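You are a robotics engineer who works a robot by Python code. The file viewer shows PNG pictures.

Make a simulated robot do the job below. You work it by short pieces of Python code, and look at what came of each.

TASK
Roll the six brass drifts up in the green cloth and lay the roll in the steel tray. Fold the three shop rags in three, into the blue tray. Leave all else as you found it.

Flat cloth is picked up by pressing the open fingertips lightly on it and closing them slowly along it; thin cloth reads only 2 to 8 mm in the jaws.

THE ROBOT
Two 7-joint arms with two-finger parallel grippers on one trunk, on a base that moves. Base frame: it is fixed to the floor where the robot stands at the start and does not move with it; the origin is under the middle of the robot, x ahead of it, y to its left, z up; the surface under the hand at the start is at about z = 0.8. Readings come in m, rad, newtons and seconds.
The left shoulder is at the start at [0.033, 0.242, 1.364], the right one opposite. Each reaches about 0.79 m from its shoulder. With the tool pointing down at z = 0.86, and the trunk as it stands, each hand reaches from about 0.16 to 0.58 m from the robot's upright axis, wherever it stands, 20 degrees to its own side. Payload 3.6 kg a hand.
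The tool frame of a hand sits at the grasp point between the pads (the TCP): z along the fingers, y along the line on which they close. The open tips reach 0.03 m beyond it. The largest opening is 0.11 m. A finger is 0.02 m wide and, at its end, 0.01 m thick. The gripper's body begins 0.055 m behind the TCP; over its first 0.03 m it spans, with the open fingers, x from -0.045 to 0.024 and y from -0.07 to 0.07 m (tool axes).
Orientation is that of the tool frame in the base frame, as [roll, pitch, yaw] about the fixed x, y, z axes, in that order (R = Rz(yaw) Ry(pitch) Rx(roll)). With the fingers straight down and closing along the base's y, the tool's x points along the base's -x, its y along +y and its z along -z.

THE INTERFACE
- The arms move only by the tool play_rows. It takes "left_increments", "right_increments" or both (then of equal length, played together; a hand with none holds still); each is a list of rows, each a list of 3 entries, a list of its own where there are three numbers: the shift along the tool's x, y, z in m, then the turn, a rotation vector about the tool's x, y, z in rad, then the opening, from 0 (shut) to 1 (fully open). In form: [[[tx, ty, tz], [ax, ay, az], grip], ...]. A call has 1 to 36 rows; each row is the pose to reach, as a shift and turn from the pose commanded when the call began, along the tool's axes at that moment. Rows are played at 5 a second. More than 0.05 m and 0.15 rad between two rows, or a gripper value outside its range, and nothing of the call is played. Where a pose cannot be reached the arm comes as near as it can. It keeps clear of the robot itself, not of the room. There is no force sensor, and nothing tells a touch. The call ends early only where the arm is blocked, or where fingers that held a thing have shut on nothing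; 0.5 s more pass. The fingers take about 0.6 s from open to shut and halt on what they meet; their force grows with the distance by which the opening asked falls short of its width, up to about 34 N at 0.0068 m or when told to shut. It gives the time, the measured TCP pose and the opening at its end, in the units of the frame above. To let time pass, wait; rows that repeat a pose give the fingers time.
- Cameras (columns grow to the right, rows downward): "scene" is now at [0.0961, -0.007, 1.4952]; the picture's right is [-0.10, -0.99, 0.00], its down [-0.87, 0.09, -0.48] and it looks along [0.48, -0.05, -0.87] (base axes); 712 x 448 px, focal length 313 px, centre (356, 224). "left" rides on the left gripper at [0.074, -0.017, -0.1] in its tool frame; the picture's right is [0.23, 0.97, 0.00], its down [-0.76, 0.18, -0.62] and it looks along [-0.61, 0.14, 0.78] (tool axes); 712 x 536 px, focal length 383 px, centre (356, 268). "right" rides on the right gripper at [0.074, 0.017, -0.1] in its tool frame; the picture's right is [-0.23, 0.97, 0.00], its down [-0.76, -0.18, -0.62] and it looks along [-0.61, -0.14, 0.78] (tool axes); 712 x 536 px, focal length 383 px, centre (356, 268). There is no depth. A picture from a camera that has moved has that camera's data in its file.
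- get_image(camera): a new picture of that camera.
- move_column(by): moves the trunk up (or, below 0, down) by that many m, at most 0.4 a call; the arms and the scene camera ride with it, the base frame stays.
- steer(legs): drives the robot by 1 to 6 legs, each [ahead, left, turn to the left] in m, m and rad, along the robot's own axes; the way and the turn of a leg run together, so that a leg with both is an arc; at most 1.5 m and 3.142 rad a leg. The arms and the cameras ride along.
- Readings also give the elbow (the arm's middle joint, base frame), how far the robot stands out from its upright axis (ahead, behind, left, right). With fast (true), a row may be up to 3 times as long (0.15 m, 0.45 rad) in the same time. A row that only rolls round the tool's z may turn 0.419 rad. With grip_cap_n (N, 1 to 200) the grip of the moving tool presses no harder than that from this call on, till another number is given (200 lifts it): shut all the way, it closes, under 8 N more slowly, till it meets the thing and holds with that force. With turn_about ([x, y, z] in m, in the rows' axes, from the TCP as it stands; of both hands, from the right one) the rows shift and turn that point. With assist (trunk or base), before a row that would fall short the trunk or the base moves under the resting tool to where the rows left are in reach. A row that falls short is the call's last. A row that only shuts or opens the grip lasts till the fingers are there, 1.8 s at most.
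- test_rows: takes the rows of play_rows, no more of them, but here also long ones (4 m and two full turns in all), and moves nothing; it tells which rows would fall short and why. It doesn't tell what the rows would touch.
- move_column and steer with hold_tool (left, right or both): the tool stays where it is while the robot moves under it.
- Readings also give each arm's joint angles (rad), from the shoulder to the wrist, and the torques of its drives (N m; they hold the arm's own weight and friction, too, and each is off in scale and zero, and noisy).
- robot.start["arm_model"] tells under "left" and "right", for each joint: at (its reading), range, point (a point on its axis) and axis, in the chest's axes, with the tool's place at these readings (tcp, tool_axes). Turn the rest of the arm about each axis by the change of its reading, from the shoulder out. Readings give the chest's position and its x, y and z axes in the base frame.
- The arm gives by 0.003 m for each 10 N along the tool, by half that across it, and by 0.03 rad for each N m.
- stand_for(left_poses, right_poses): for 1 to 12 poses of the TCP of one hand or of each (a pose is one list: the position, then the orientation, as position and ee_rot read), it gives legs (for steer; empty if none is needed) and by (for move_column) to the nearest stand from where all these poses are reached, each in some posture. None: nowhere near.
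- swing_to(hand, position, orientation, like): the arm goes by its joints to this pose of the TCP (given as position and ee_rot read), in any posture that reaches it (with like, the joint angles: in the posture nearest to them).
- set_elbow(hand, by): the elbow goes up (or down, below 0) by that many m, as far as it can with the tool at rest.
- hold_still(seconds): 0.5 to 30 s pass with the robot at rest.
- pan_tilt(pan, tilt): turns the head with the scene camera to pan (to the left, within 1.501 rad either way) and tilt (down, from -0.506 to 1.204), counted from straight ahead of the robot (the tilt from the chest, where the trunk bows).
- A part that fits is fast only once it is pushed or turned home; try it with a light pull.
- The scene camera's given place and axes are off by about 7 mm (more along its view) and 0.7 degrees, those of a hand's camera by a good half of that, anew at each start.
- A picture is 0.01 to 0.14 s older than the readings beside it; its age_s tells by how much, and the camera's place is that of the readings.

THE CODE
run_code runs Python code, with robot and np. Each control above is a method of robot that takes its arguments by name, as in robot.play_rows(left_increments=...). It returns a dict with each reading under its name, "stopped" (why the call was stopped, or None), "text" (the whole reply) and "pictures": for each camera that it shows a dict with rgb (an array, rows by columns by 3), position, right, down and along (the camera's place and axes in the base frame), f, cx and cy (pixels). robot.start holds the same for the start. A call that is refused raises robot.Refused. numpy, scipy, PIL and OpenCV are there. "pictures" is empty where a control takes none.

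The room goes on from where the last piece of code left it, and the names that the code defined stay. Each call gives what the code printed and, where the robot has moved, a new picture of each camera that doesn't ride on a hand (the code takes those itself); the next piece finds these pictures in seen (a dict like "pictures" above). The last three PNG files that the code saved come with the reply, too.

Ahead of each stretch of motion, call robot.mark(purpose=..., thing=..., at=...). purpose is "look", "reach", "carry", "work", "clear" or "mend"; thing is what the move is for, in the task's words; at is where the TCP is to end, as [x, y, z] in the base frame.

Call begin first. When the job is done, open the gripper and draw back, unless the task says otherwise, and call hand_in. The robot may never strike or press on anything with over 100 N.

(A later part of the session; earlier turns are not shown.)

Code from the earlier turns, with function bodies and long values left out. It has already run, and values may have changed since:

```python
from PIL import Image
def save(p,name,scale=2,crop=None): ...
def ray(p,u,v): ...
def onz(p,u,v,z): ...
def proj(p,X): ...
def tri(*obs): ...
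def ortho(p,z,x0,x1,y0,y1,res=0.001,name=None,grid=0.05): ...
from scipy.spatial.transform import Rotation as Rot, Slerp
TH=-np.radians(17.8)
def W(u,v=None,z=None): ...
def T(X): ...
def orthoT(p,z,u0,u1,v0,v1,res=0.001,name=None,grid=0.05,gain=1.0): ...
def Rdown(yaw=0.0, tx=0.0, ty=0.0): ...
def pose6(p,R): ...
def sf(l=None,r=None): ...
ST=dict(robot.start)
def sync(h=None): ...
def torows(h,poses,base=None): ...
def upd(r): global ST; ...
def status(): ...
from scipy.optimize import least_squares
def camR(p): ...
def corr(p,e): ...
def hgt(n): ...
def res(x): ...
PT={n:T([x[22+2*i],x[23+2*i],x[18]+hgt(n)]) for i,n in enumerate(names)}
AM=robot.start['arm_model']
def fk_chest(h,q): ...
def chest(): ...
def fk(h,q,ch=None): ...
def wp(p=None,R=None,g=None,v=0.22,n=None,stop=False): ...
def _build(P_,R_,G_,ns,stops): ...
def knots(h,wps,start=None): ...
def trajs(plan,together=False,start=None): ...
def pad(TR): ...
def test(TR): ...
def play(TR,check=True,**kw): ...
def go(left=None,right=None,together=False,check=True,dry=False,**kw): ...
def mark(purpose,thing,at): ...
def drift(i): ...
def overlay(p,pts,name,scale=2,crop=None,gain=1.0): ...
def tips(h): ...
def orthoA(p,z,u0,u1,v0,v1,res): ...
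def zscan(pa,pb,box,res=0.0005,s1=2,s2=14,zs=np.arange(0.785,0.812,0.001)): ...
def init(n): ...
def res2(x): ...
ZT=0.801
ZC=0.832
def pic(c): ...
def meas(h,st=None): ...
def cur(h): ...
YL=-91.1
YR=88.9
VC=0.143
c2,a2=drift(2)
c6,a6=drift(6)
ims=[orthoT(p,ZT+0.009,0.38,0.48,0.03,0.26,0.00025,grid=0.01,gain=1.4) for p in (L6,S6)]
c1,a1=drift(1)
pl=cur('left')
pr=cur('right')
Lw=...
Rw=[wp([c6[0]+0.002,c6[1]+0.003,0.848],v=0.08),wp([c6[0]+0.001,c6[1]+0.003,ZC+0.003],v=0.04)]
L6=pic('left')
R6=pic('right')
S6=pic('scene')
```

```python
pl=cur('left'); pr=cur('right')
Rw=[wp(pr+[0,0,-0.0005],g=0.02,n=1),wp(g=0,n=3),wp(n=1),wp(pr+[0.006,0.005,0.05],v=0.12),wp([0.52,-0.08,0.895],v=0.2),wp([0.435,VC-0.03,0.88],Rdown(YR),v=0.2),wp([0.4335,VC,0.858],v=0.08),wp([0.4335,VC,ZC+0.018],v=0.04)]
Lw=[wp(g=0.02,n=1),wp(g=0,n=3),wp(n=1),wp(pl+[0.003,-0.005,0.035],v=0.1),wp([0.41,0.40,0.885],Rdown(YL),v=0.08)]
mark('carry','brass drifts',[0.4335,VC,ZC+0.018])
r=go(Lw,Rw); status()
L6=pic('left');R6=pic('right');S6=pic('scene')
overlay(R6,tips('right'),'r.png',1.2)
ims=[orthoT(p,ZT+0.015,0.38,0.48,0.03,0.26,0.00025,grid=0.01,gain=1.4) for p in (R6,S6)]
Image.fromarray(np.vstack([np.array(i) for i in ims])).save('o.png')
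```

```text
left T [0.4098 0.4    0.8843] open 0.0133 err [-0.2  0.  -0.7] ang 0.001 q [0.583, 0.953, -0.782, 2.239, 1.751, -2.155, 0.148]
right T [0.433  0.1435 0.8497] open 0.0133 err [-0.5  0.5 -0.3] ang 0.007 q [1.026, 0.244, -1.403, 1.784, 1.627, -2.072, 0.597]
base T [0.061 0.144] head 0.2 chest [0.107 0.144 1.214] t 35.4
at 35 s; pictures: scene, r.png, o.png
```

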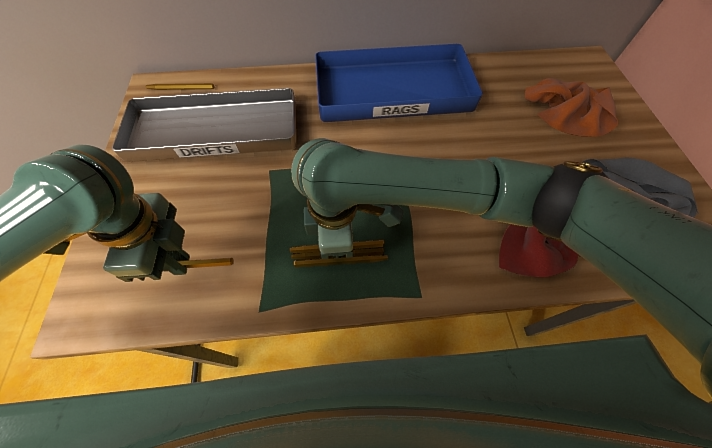

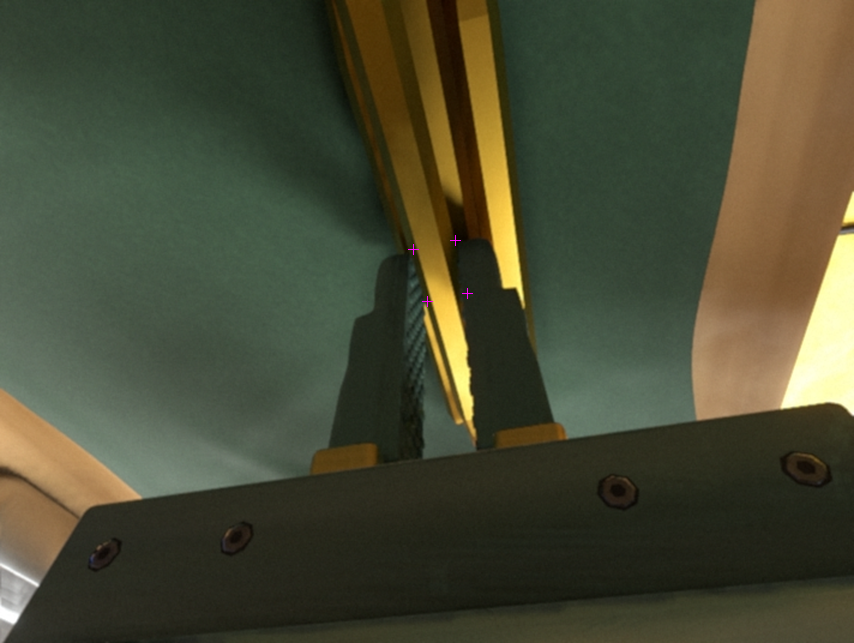

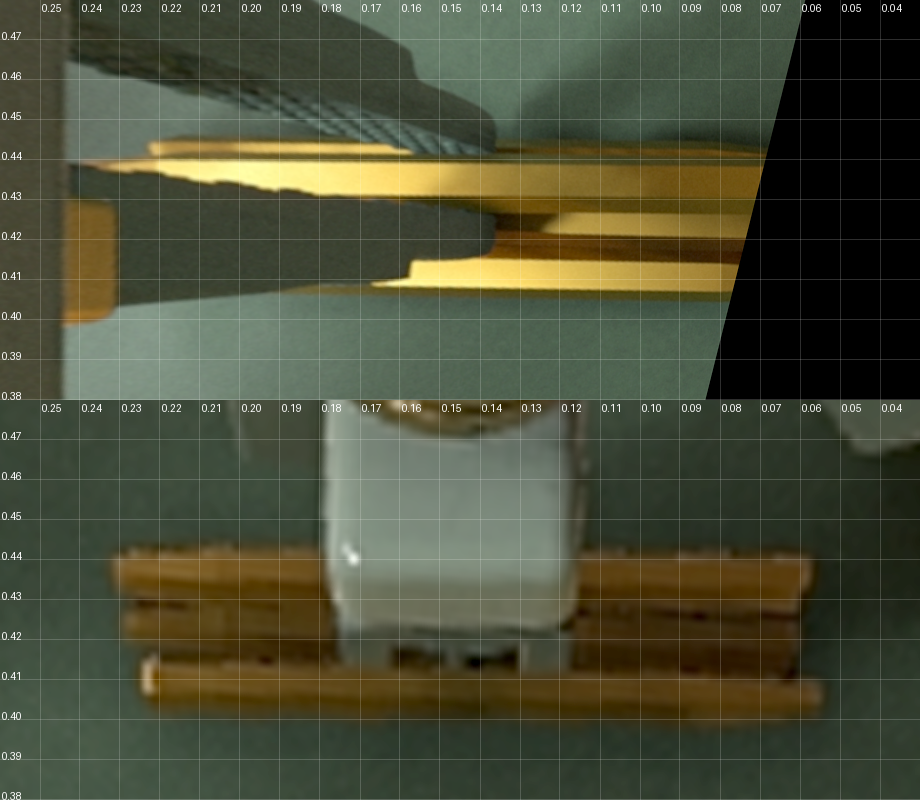

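```python
pl=cur('left'); pr=cur('right')
Rw=[wp(g=0.021,n=2),wp(n=1),wp(pr+[0,0,0.025],v=0.1,n=2),wp([0.40,-0.10,0.93])]
Lw=[wp(n=5),wp([0.4195,VC+0.04,0.885],v=0.18),wp([0.4195,VC-0.003,0.870],v=0.08),wp([0.4195,VC-0.003,ZC+0.029],v=0.04)]
mark('carry','brass drifts',[0.4195,VC,ZC+0.029])
r=go(Lw,Rw); status()
L6=pic('left');R6=pic('right');S6=pic('scene')
overlay(L6,tips('left'),'l.png',1.2,gain=1.4)
ims=[orthoT(p,ZT+0.025,0.38,0.48,0.03,0.26,0.00025,grid=0.01,gain=1.4) for p in (L6,S6)]
Image.fromarray(np.vstack([np.array(i) for i in ims])).save('o.png')
```

```text
left T [0.4186 0.14   0.8604] open 0.0133 err [-0.9  0.  -0.6] ang 0.006 q [0.874, 0.183, -1.232, 1.831, 1.681, -2.356, 0.675]
right T [ 0.399  -0.0997  0.9293] open 0.0215 err [-1.   0.3 -0.7] ang 0.007 q [0.991, 1.087, -1.15, 2.349, 1.85, -1.995, 0.293]
base T [0.061 0.144] head 0.2 chest [0.106 0.144 1.214] t 39.5
at 39 s; pictures: scene, l.png, o.png
```

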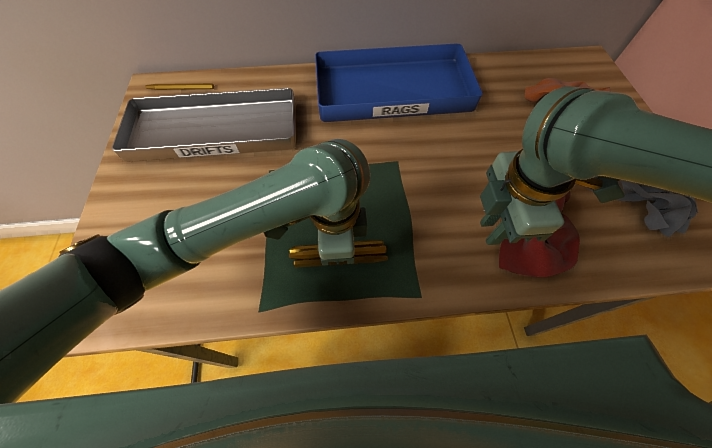

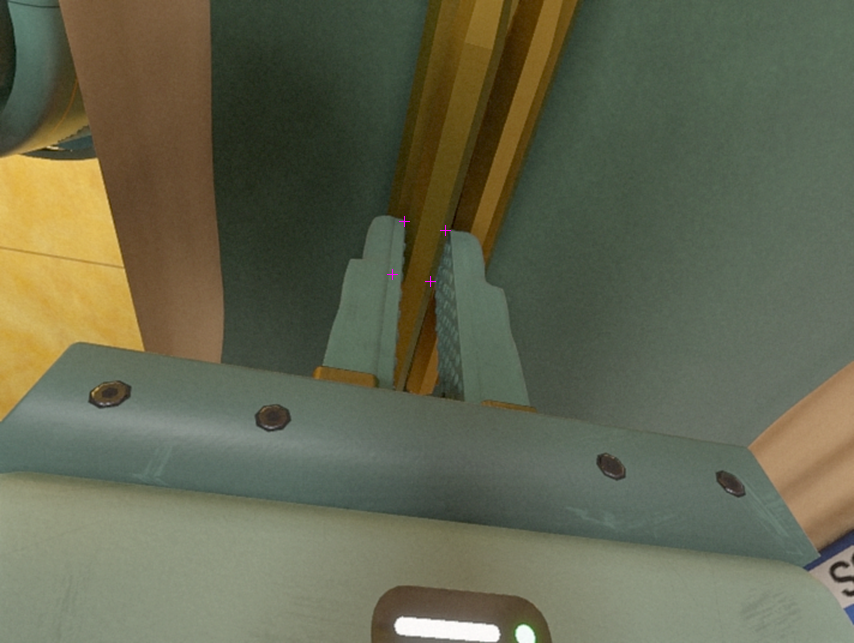

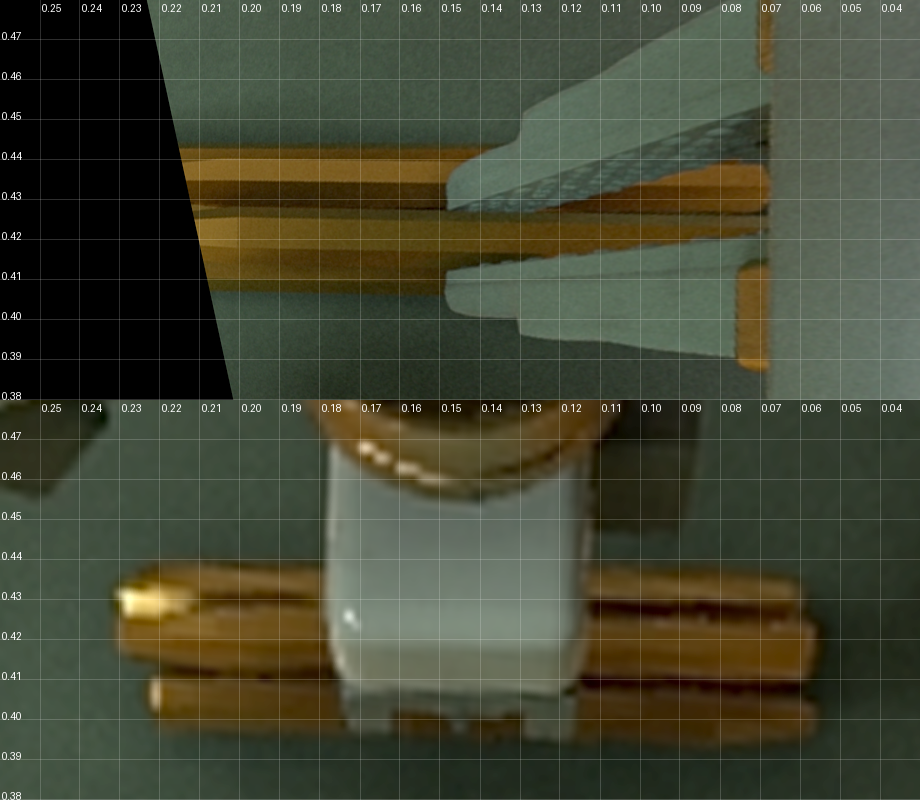

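```python
pl=cur('left')
mark('clear','brass drifts',[0.47,0.25,0.93])
r=go([wp(pl+[0.0005,0,-0.001],n=1),wp(g=0.021,n=2),wp(n=1),wp(pl+[0,0,0.025],v=0.1,n=2),wp([0.52,0.33,0.95],None,0.034)]); status()
S6=pic('scene')
orthoT(S6,ZT+0.015,0.30,0.50,-0.02,0.32,0.0003,'o.png',grid=0.01,gain=1.4)
def camat(h,pT,R):
    p0,R0,_=meas(h); c=pic(h); M=R0.T@camR(c); t=R0.T@(c['position']-p0)
    q=dict(f=c['f'],cx=c['cx'],cy=c['cy'],position=W(pT)+R@t); q['right'],q['down'],q['along']=(R@M).T; return q
cq=camat('left',[0.3409,0.4713,0.8348],Rdown(a1-180))
def fitring(cam,pts,s=1.2):
    def f(x):
        return [np.linalg.norm(T(onz(cam,u/s,v/s,x[1]))[:2]-[0.061,0.144])-x[0] for u,v in pts]
    so=least_squares(f,[0.15,0.55]); return so.x.round(3),np.round(so.fun,3)
print(fitring(cq,[(2,255),(50,230),(100,222),(170,235),(230,275),(275,350)]))
print(fitring(cq,[(2,330),(40,315),(80,312),(130,325),(175,355)]))
print(fitring(cq,[(2,292),(70,287),(140,310),(205,358)]))
print(fitring(cq,[(110,140),(160,105),(220,92),(288,105)]))
cq=camat('right',[0.4299,-0.0898+0.0,0.8999],Rdown(YR))
print(fitring(cq,[(450+786/3,487/3),(450+660/3,600/3),(450+590/3,720/3),(450+590/3,800/3),(450+670/3,860/3)],1))
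print(fitring(cq,[(450+786/3,360/3),(450+680/3,435/3),(450+560/3,550/3),(450+505/3,635/3)],1))
```

```text
left T [0.5195 0.3299 0.9496] open 0.0324 err [-0.5 -0.1 -0.4] ang 0.005 q [1.011, 0.618, -0.904, 1.878, 2.047, -2.464, 0.353]
right T [ 0.3993 -0.0997  0.9296] open 0.0215 err [-0.7  0.3 -0.4] ang 0.007 q [0.993, 1.087, -1.15, 2.349, 1.852, -1.997, 0.293]
base T [0.061 0.144] head 0.2 chest [0.106 0.144 1.214] t 42.8
(array([0.148, 0.521]), array([ 0.002, -0.007, -0.004,  0.002,  0.001,  0.006]))
(array([0.096, 0.603]), array([ 0.002, -0.003, -0.   ,  0.002,  0.   ]))
(array([0.124, 0.605]), array([-0.   ,  0.001, -0.   , -0.001]))
(array([0.485, 0.938]), array([0., 0., 0., 0.]))
(array([0.1  , 0.641]), array([ 0.   , -0.001, -0.   ,  0.001, -0.001]))
(array([0.135, 0.63 ]), array([ 0., -0.,  0., -0.]))
at 43 s; pictures: scene, o.png
```

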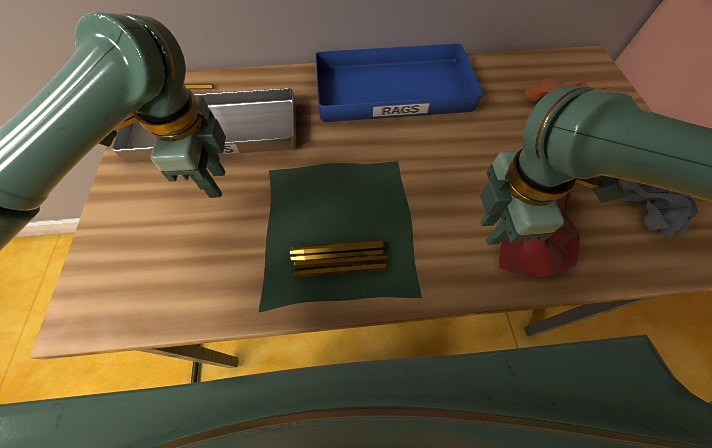

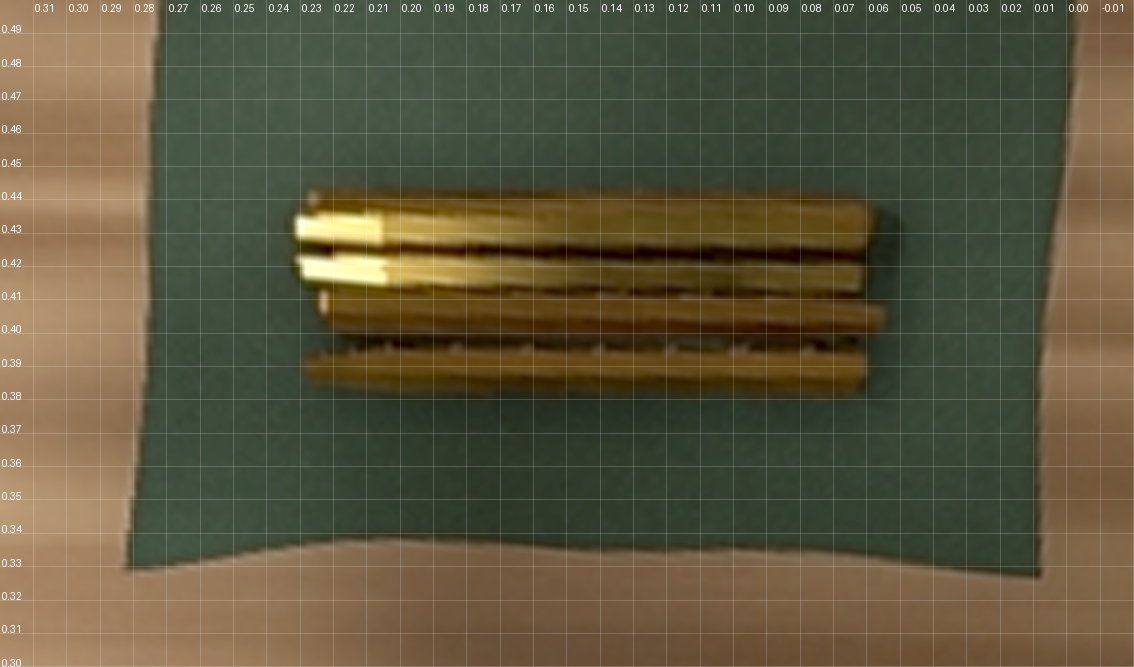

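```python
L6=pic('left');R6=pic('right')
overlay(R6,[W(0.061+0.1*np.cos(a),0.144+0.1*np.sin(a),0.8) for a in np.linspace(-1.5,1,12)],'r.png',1.5,gain=1.4);overlay(L6,[],'l.png',1.2)
LIM={h:np.array(AM[h]['range']) for h in AM}
def chest_at(bu,bv,head,zc):
    # rough model of the trunk from two readings
    pitch=0.0357+(1.3645-zc)/0.15*0.089
    Rz=Rot.from_rotvec([0,0,TH+np.radians(head)]).as_matrix()
    return W(bu,bv,0)+Rz@[0.37*np.sin(pitch),0,zc],Rz@Rot.from_rotvec([0,pitch,0]).as_matrix()
def ik(h,p,R,ch=None,q0=None,it=80):
    q=np.array(q0 if q0 is not None else ST[h+'_joint angles'],float)
    for k in range(it):
        pp,RR,pts,axs=fk(h,q,ch)
        e=np.concatenate([p-pp,0.3*Rot.from_matrix(R@RR.T).as_rotvec()])
        if np.linalg.norm(e)<3e-4: break
        J=np.vstack([np.cross(axs,pp-pts).T,0.3*axs.T])
        dq=J.T@np.linalg.solve(J@J.T+2e-4*np.eye(6),e); dq*=min(1,0.25/np.abs(dq).max())
        q=np.clip(q+dq,LIM[h][:,0]+0.03,LIM[h][:,1]-0.03)
    return q,np.linalg.norm(e),pts
c4,a4=drift(4); print(c4,a4)
for zc in (1.214,1.15,1.10):
  for head in (-30,-45,-60):
    for bu,bv in ((0.15,0.28),(0.15,0.35)):
      row=[]
      for tilt in (0,-10):
        q,e,pts=ik('left',W(c4[0],c4[1],0.836),Rdown(a4-180,tilt),chest_at(bu,bv,head,zc)); row.append((round(e*1000),round(q[3],2)))
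      print(zc,head,bu,bv,row)
```

```text
[0.92233395 0.50793439 0.8070297 ] 85.56543375830041
1.214 -30 0.15 0.28 [(22, np.float64(0.1)), (0, np.float64(0.52))]
1.214 -30 0.15 0.35 [(20, np.float64(0.06)), (0, np.float64(0.56))]
1.214 -45 0.15 0.28 [(0, np.float64(0.53)), (0, np.float64(0.91))]
1.214 -45 0.15 0.35 [(0, np.float64(0.66)), (0, np.float64(0.99))]
1.214 -60 0.15 0.28 [(0, np.float64(0.68)), (0, np.float64(0.98))]
1.214 -60 0.15 0.35 [(0, np.float64(0.86)), (0, np.float64(1.12))]
1.15 -30 0.15 0.28 [(0, np.float64(0.45)), (0, np.float64(0.89))]
1.15 -30 0.15 0.35 [(0, np.float64(0.51)), (0, np.float64(0.92))]
1.15 -45 0.15 0.28 [(0, np.float64(0.86)), (0, np.float64(1.12))]
1.15 -45 0.15 0.35 [(0, np.float64(0.95)), (0, np.float64(1.2))]
1.15 -60 0.15 0.28 [(0, np.float64(0.91)), (0, np.float64(1.15))]
1.15 -60 0.15 0.35 [(0, np.float64(1.06)), (0, np.float64(1.28))]
1.1 -30 0.15 0.28 [(0, np.float64(0.73)), (0, np.float64(1.05))]
1.1 -30 0.15 0.35 [(0, np.float64(0.77)), (0, np.float64(1.07))]
1.1 -45 0.15 0.28 [(0, np.float64(0.99)), (0, np.float64(1.23))]
1.1 -45 0.15 0.35 [(0, np.float64(1.08)), (0, np.float64(1.3))]
1.1 -60 0.15 0.28 [(0, np.float64(1.0)), (0, np.float64(1.23))]
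1.1 -60 0.15 0.35 [(0, np.float64(1.15)), (0, np.float64(1.36))]
at 43 s; pictures: r.png, l.png
```

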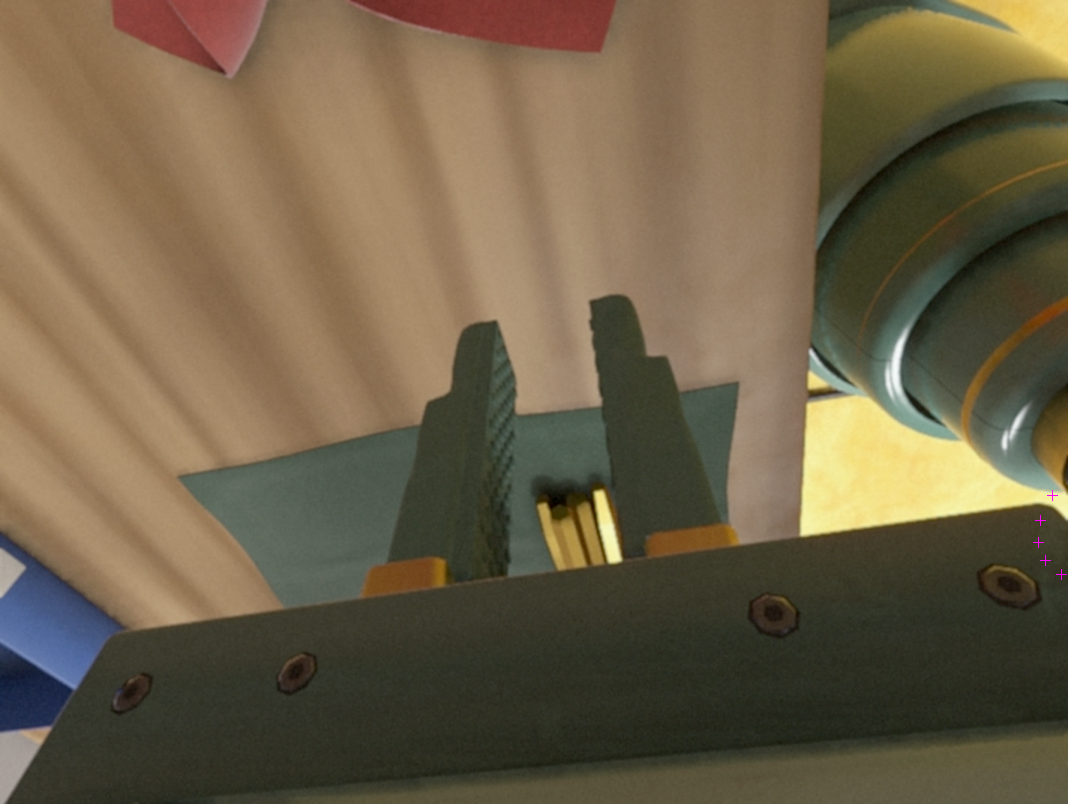

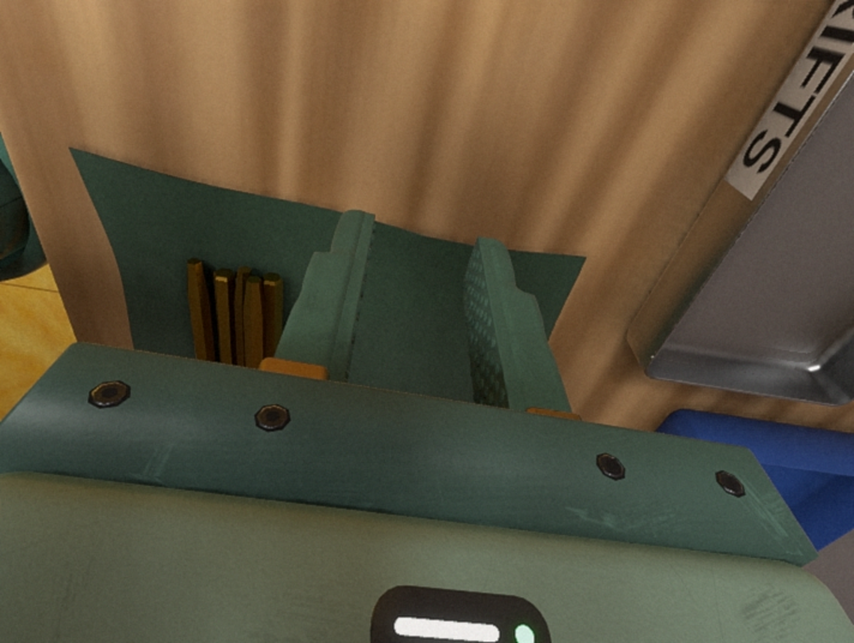

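```python
def baseT():
    b=ST['robot x, y, heading']; p=T([b[0],b[1],0]); return p[0],p[1],np.degrees(b[2]-TH)
def drive(u,v,head,hold=None):
    bu,bv,bh=baseT(); th=np.radians(head-bh)
    Dl=Rot.from_rotvec([0,0,-np.radians(bh)-th/2]).apply([u-bu,v-bv,0])/np.sinc(th/2/np.pi)
    kw={'hold_tool':hold} if hold else {}
    r=upd(robot.steer(legs=[[float(Dl[0]),float(Dl[1]),float(th)]],**kw))
    sync(); return r
mark('reach','brass drifts',[c4[0],c4[1],0.835])
r=go([wp([0.665,0.44,0.945],Rdown(a4-180))])
r=drive(0.14,0.28,-48,hold='left'); print(r['text']); status()
L6=pic('left');S6=pic('scene')
overlay(L6,[W(v) for v in PT.values()],'l.png',1.2)
```

```text
clock: 48.8
left_position: [0.7668, 0.215, 0.9466]
left_ee_rot: [3.14, -0.004, 1.173]
left_opening: 0.0324
left_joint angles: [0.463, 1.258, -0.358, 1.859, 1.96, -2.026, -0.099]
left_joint torques: [9.43, 8.75, 7.22, 2.25, -0.02, -0.08, -0.08]
left_elbow: [0.634, 0.4721, 1.122]
right_position: [0.2127, -0.223, 0.9286]
right_ee_rot: [-3.135, 0.0, -2.402]
right_opening: 0.0215
right_joint angles: [0.991, 1.086, -1.15, 2.347, 1.85, -1.995, 0.293]
right_joint torques: [9.35, 3.31, 5.48, 2.14, 0.08, 0.04, 0.0]
right_elbow: [-0.0661, -0.3021, 1.112]
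trunk travel left (down, up): [-0.328, 0.435]
robot x, y, heading: [0.156, 0.196, -0.811]
stands out: [0.46, 0.31, 0.61, 0.57]
chest position: [0.1913, 0.1599, 1.2146]
chest axes: [[0.6854, -0.7175, -0.124], [0.7231, 0.6907, 0.0002], [0.0855, -0.0898, 0.9923]]
head pan, tilt: [-0.103, 1.065]
cut short: leg 1
left T [0.6658 0.436  0.9452] open 0.0324 err [0. 0. 0.] ang 0.0 q [0.463, 1.258, -0.358, 1.859, 1.96, -2.026, -0.099]
right T [ 0.2707 -0.1431  0.9298] open 0.0215 err [0. 0. 0.] ang 0.0 q [0.991, 1.086, -1.15, 2.347, 1.85, -1.995, 0.293]
base T [0.089 0.234] head -28.7 chest [0.133 0.211 1.215] t 48.8
at 49 s; pictures: scene, l.png
```

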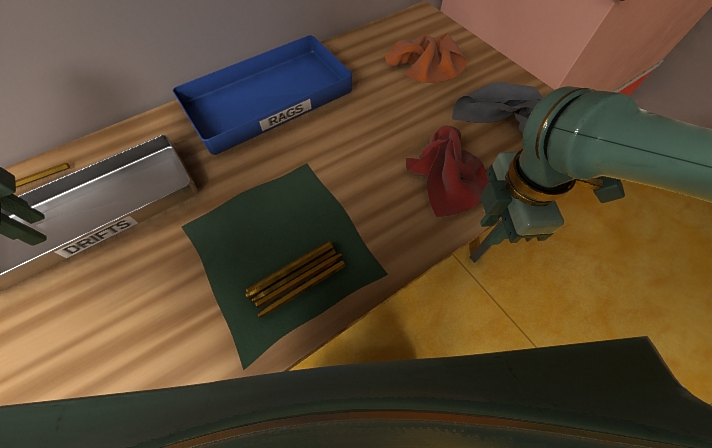

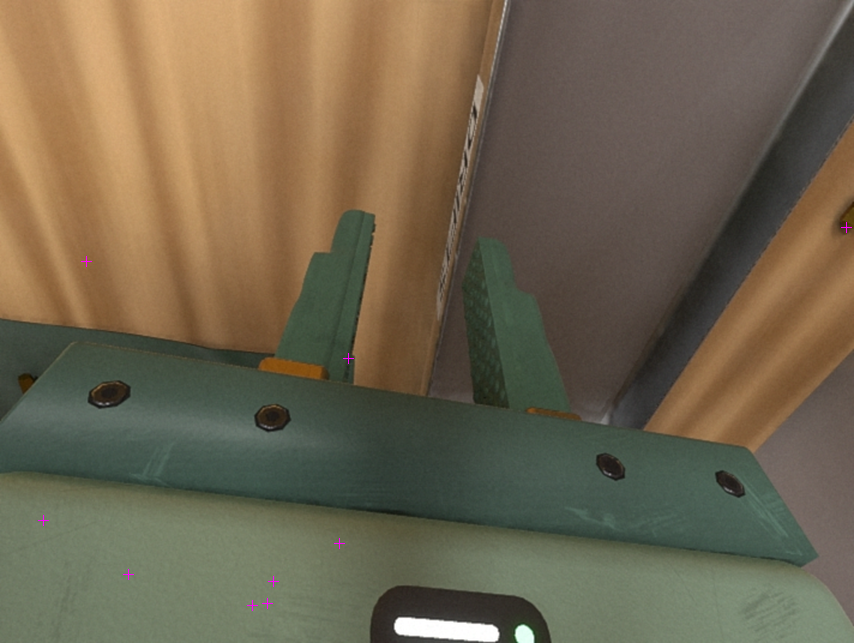

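```python
print({k:v for k,v in r.items() if k not in ('text','pictures') and not k.startswith(('left','right'))})
print(sf([pose6(W(c4[0],c4[1],0.836),Rdown(a4-180)),pose6(W(c4[0],c4[1],0.90),Rdown(a4-180))]))
for zc in (1.214,1.15,1.10):
  for head in (-30,-40,-50):
    for bu,bv in ((0.15,0.25),):
      row=[]
      for tilt in (0,-10):
        q,e,pts=ik('left',W(c4[0],c4[1],0.836),Rdown(a4-180,tilt),chest_at(bu,bv,head,zc)); row.append((round(e*1000),round(q[3],2)))
      print(zc,head,bu,bv,row)
R6=pic('right'); overlay(R6,[],'r.png',1.5,gain=1.4)
```

```text
{'stopped': None, 'clock': 48.8, 'trunk travel left (down, up)': [-0.328, 0.435], 'robot x, y, heading': [0.156, 0.196, -0.811], 'stands out': [0.46, 0.31, 0.61, 0.57], 'chest position': [0.1913, 0.1599, 1.2146], 'chest axes': [[0.6854, -0.7175, -0.124], [0.7231, 0.6907, 0.0002], [0.0855, -0.0898, 0.9923]], 'head pan, tilt': [-0.103, 1.065], 'cut short': 'leg 1'}
legs: [[0.225, 0.75, 0.0]]
by: -0.1
1.214 -30 0.15 0.25 [(24, np.float64(0.36)), (0, np.float64(0.45))]
1.214 -40 0.15 0.25 [(4, np.float64(0.19)), (0, np.float64(0.78))]
1.214 -50 0.15 0.25 [(0, np.float64(0.5)), (0, np.float64(0.89))]
1.15 -30 0.15 0.25 [(0, np.float64(0.32)), (0, np.float64(0.86))]
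1.15 -40 0.15 0.25 [(0, np.float64(0.71)), (0, np.float64(1.02))]
1.15 -50 0.15 0.25 [(0, np.float64(0.82)), (0, np.float64(1.09))]
1.1 -30 0.15 0.25 [(0, np.float64(0.68)), (0, np.float64(1.01))]
1.1 -40 0.15 0.25 [(0, np.float64(0.88)), (0, np.float64(1.14))]
1.1 -50 0.15 0.25 [(0, np.float64(0.94)), (0, np.float64(1.19))]
at 49 s; pictures: scene, r.png
```

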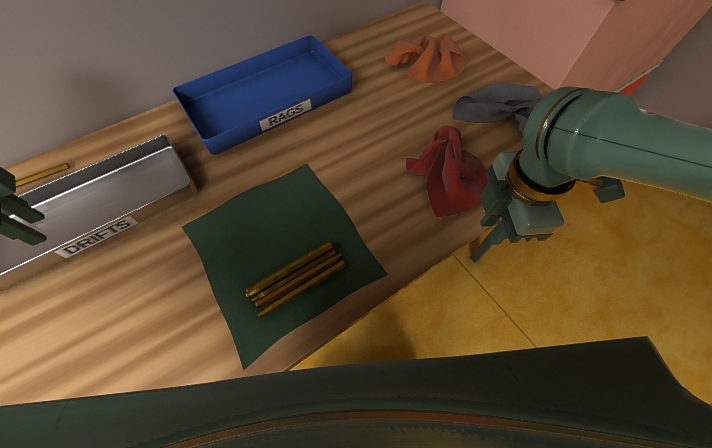

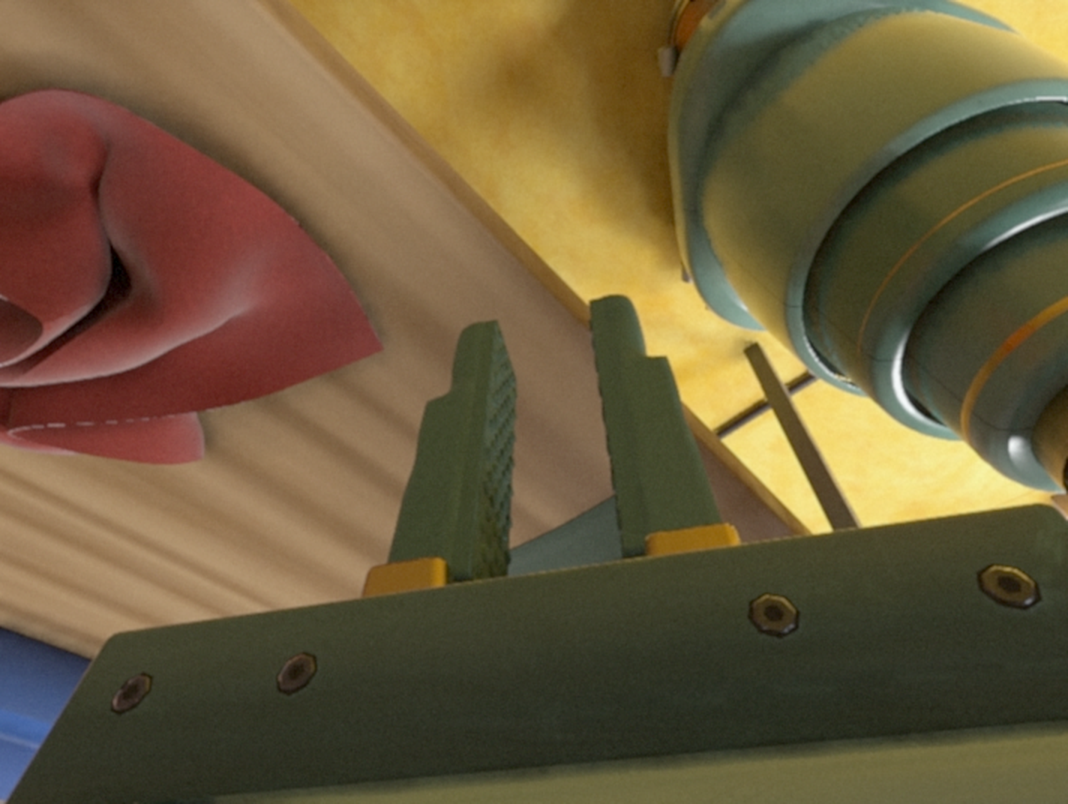

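```python
r=go([wp([0.78,0.48,0.935],Rdown(a4-180))])
r=drive(0.145,0.28,-50,hold='left'); print(r['text']); status()
L6=pic('left');S6=pic('scene');R6=pic('right')
overlay(L6,[W(v) for v in PT.values()],'l.png',1.2);overlay(R6,[],'r.png',1.2,gain=1.4)
```

```text
clock: 52.0
left_position: [0.8896, 0.221, 0.936]
left_ee_rot: [3.14, 0.002, 1.178]
left_opening: 0.0324
left_joint angles: [0.269, 1.333, -0.152, 1.492, 1.937, -1.876, -0.447]
left_joint torques: [8.16, 12.18, 7.02, 1.64, -0.13, -0.08, -0.08]
left_elbow: [0.6921, 0.4329, 1.1391]
right_position: [0.176, -0.2124, 0.9286]
right_ee_rot: [-3.135, -0.002, -2.553]
right_opening: 0.0215
right_joint angles: [0.991, 1.086, -1.15, 2.349, 1.852, -1.995, 0.293]
right_joint torques: [9.13, 2.9, 5.38, 2.66, -0.02, 0.08, 0.03]
right_elbow: [-0.112, -0.2482, 1.112]
trunk travel left (down, up): [-0.328, 0.435]
robot x, y, heading: [0.1863, 0.2082, -0.959]
stands out: [0.45, 0.32, 0.66, 0.57]
chest position: [0.2125, 0.1696, 1.2144]
chest axes: [[0.5692, -0.8128, -0.1241], [0.8191, 0.5737, -0.0003], [0.0714, -0.1014, 0.9923]]
head pan, tilt: [-0.103, 1.065]
cut short: leg 1
left T [0.7808 0.4792 0.9346] open 0.0324 err [0. 0. 0.] ang 0.0 q [0.269, 1.333, -0.152, 1.492, 1.937, -1.876, -0.447]
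right T [ 0.2325 -0.1442  0.9298] open 0.0215 err [0. 0. 0.] ang 0.0 q [0.991, 1.086, -1.15, 2.349, 1.852, -1.995, 0.293]
base T [0.114 0.255] head -37.1 chest [0.15  0.226 1.214] t 52.0
at 52 s; pictures: scene, l.png, r.png
```

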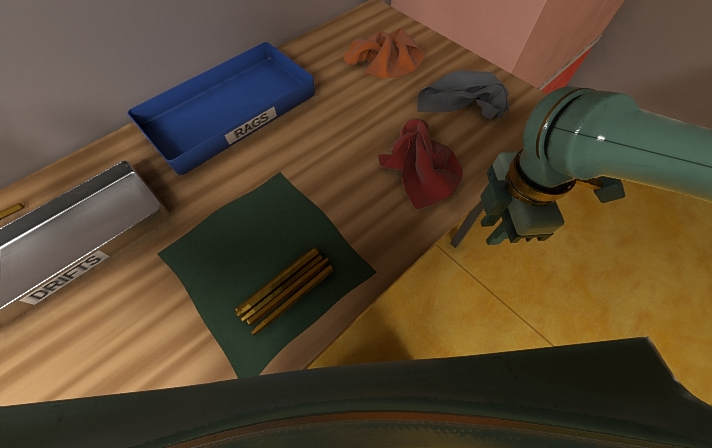

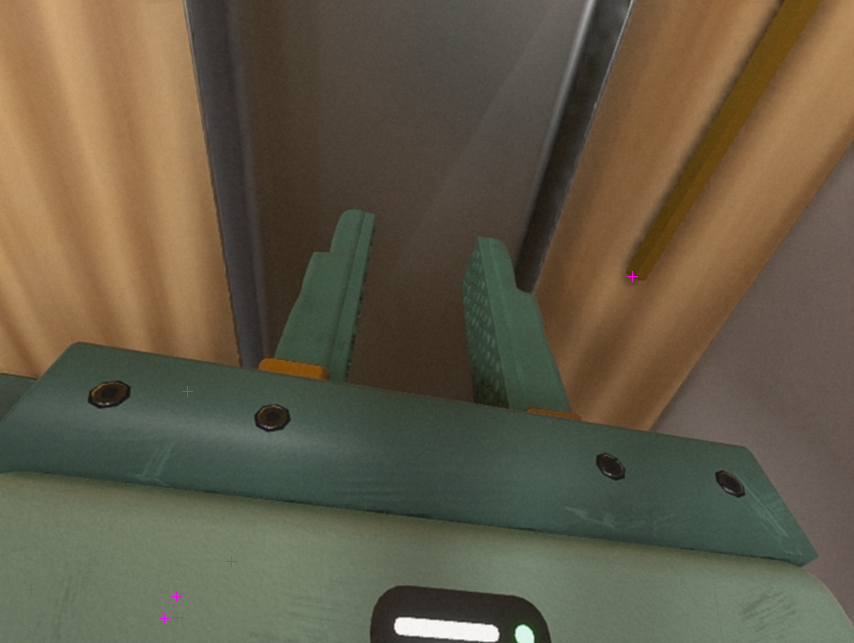

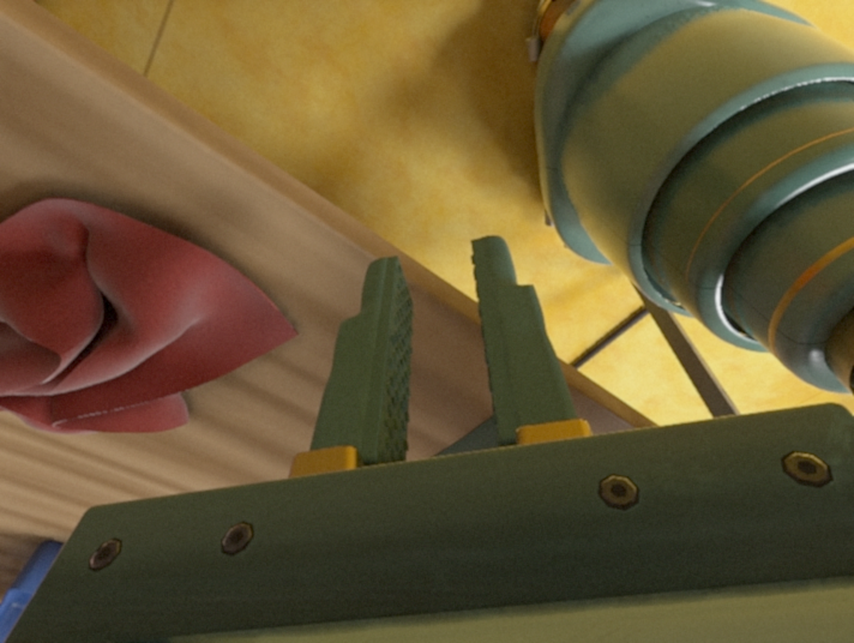

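```python
r=drive(0.148,0.285,-48); print(r.get('cut short')); status()
L6=pic('left')
orthoT(L6,ZT+0.006,0.8,1.02,0.25,0.6,0.0004,'o.png',grid=0.02,gain=1.3)
for t in (0,-5,-8): go([wp([c4[0],c4[1]-0.02,0.90],Rdown(a4-180,t)),wp([c4[0],c4[1],0.835],v=0.1)],dry=True)
```

```text
None
left T [0.8453 0.3739 0.9349] open 0.0324 err [0. 0. 0.] ang 0.0 q [0.271, 1.332, -0.154, 1.491, 1.937, -1.878, -0.445]
right T [ 0.1848 -0.1308  0.9299] open 0.0215 err [0. 0. 0.] ang 0.0 q [0.991, 1.087, -1.15, 2.349, 1.85, -1.995, 0.293]
base T [0.152 0.28 ] head -48.3 chest [0.177 0.249 1.214] t 53.2
(True, 'every row is in reach', 8)
(True, 'every row is in reach', 8)
(True, 'every row is in reach', 8)
at 53 s; pictures: scene, o.png
```

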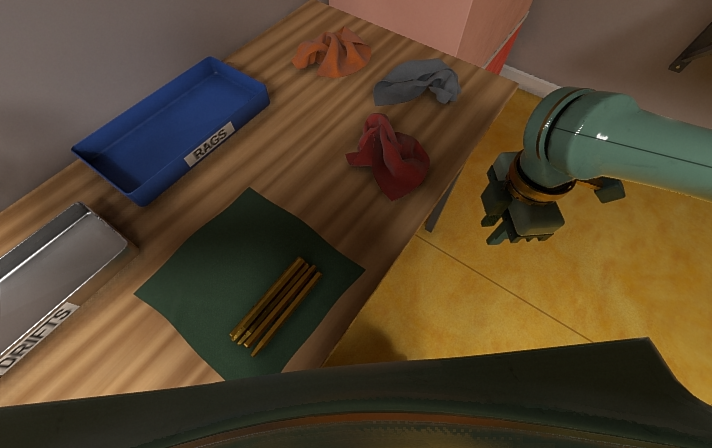

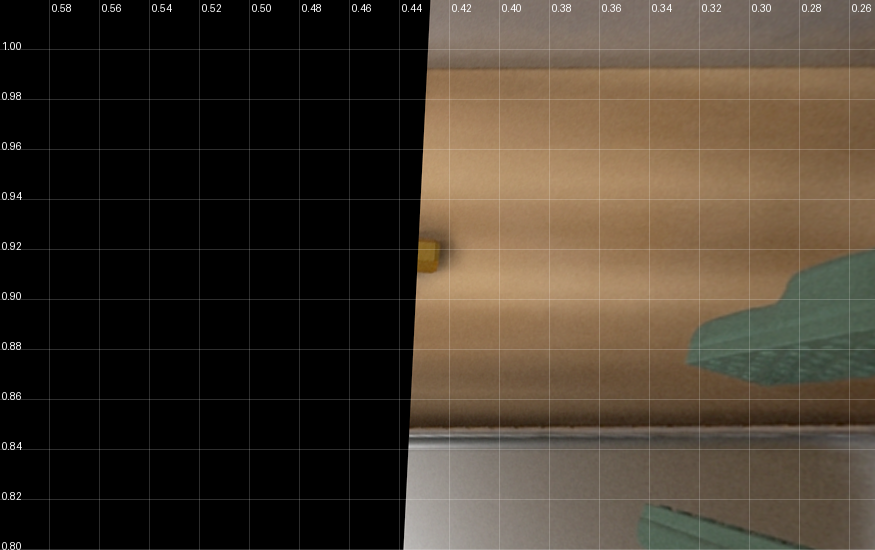

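```python
r=go([wp([c4[0],c4[1]-0.02,0.90],Rdown(a4-180),0.034),wp([c4[0]+0.001,c4[1],0.85],v=0.1),wp([c4[0]+0.001,c4[1],ZC+0.0035],v=0.04)]); status()
L6=pic('left'); overlay(L6,tips('left'),'l.png',1.2,gain=1.3)
```

```text
left T [0.9234 0.5085 0.8353] open 0.0324 err [ 0.1  0.6 -0.2] ang 0.005 q [0.63, 1.086, -0.218, 0.564, 1.564, -1.665, -1.086]
right T [ 0.1854 -0.1306  0.9301] open 0.0215 err [0.7 0.2 0.2] ang 0.002 q [0.991, 1.086, -1.15, 2.349, 1.852, -1.995, 0.293]
base T [0.152 0.28 ] head -48.3 chest [0.178 0.249 1.214] t 55.4
at 55 s; pictures: scene, l.png
```

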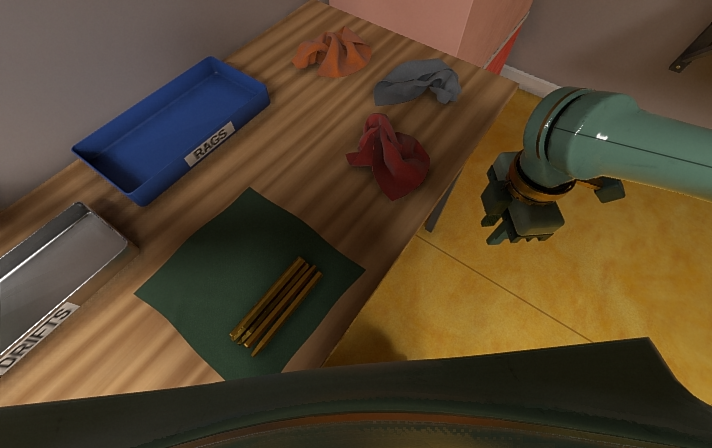

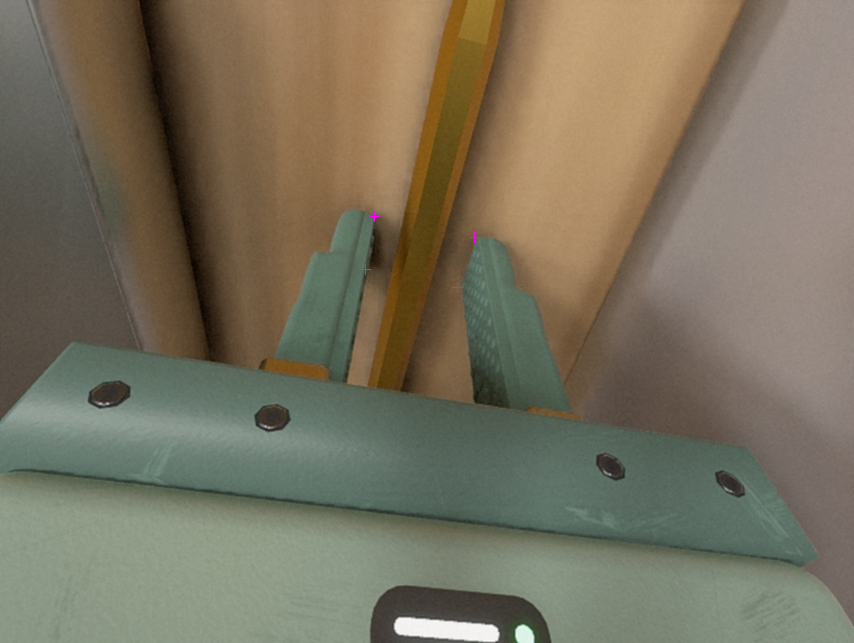

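```python
pl=cur('left')
Lw=[wp(pl+[-0.0005,0,-0.0005],g=0.02,n=1),wp(g=0,n=3),wp(n=1),wp(pl+[-0.005,-0.005,0.06],v=0.12),wp([0.78,0.43,0.925],v=0.2),wp([0.45,VC+0.03,0.90],Rdown(YL),v=0.2),wp([0.415,VC-0.002,0.872],v=0.08)]
go(Lw,dry=True)
mark('carry','brass drifts',[0.415,VC,ZC+0.02])
r=go(Lw); status()
L6=pic('left');S6=pic('scene')
overlay(L6,tips('left'),'l.png',1.2,gain=1.4)
ims=[orthoT(p,ZT+0.015,0.37,0.47,0.03,0.26,0.00025,grid=0.01,gain=1.6) for p in (L6,S6)]
Image.fromarray(np.vstack([np.array(i) for i in ims])).save('o.png')
```

```text
(True, 'every row is in reach', 28)
left T [0.4153 0.1412 0.8714] open 0.0133 err [ 0.3  0.2 -0.6] ang 0.005 q [0.855, 0.585, -1.333, 2.318, 1.714, -2.29, 1.642]
right T [ 0.1853 -0.1308  0.93  ] open 0.0215 err [ 0.5 -0.   0.1] ang 0.002 q [0.993, 1.086, -1.15, 2.349, 1.852, -1.997, 0.295]
base T [0.152 0.28 ] head -48.3 chest [0.178 0.248 1.214] t 62.9
at 63 s; pictures: scene, l.png, o.png
```

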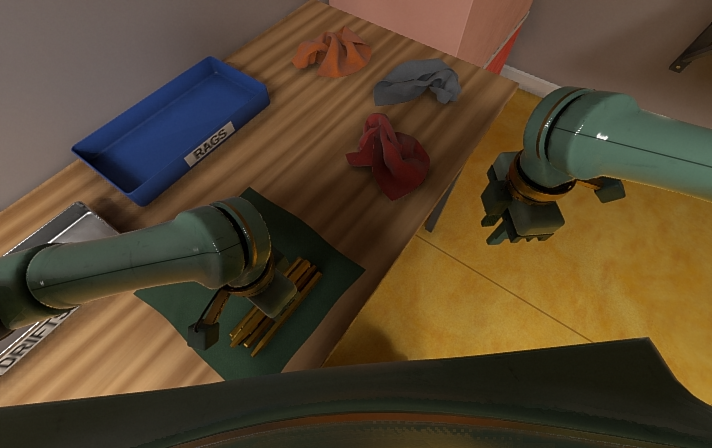

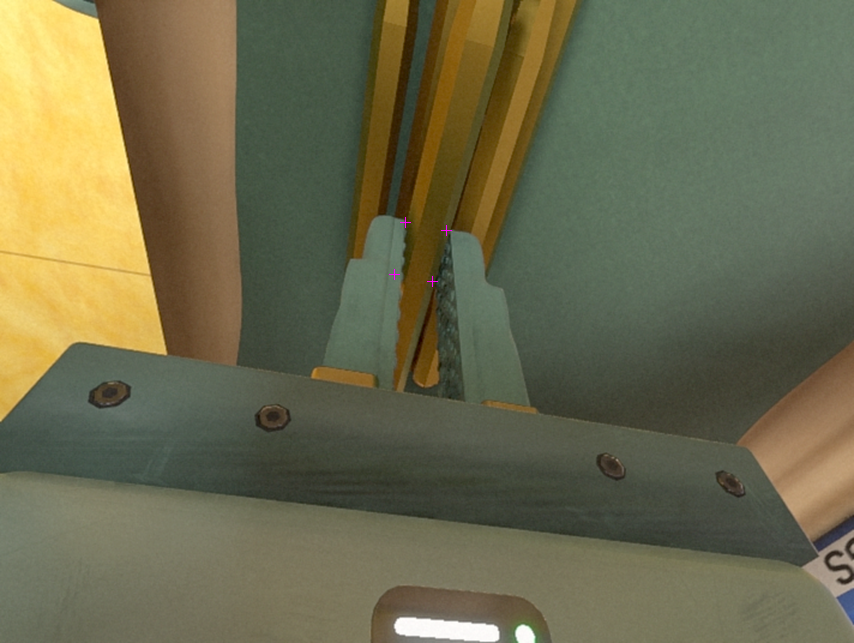

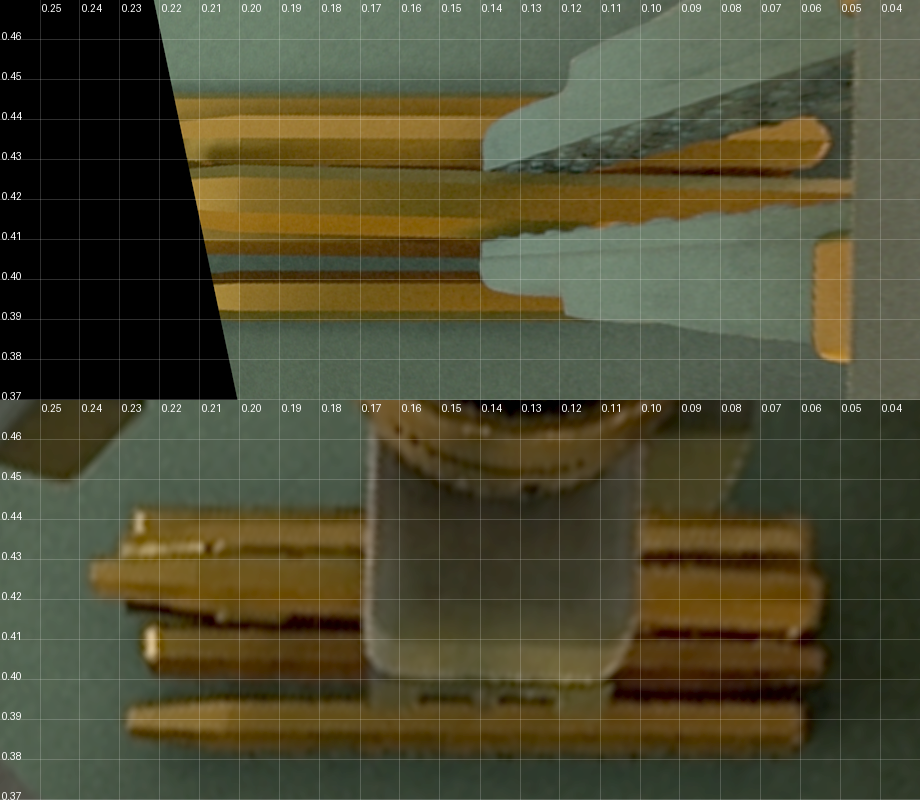

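```python
r=go([wp([0.405,VC-0.001,0.858],v=0.06),wp([0.4045,VC-0.001,ZC+0.0175],v=0.03),wp(n=1)]); status()
r=go([wp(g=0.021,n=2),wp(n=1),wp([0.4045,VC,0.88],v=0.1,n=2),wp([0.42,0.16,0.93],None,0.04)]); status()
L6=pic('left');S6=pic('scene')
overlay(L6,tips('left'),'l.png',1.2,gain=1.4)
ims=[orthoT(p,ZT+0.015,0.37,0.47,0.03,0.26,0.00025,grid=0.01,gain=1.6) for p in (L6,S6)]
Image.fromarray(np.vstack([np.array(i) for i in ims])).save('o.png')
```

```text
left T [0.4051 0.1429 0.8495] open 0.0133 err [0.6 0.9 0. ] ang 0.004 q [0.789, 0.565, -1.351, 2.283, 1.607, -2.257, 1.6]
right T [ 0.1853 -0.1308  0.93  ] open 0.0215 err [ 0.5 -0.   0.1] ang 0.0 q [0.993, 1.087, -1.15, 2.349, 1.852, -1.997, 0.293]
base T [0.152 0.28 ] head -48.3 chest [0.178 0.248 1.214] t 64.0
left T [0.4202 0.1619 0.9297] open 0.0402 err [ 0.2  1.9 -0.3] ang 0.006 q [1.038, 0.646, -1.34, 2.482, 1.969, -2.344, 1.827]
right T [ 0.1852 -0.1308  0.9298] open 0.0215 err [ 0.4  0.  -0.1] ang 0.002 q [0.993, 1.087, -1.15, 2.349, 1.852, -1.997, 0.293]
base T [0.152 0.28 ] head -48.3 chest [0.178 0.248 1.214] t 66.2
at 66 s; pictures: scene, l.png, o.png
```

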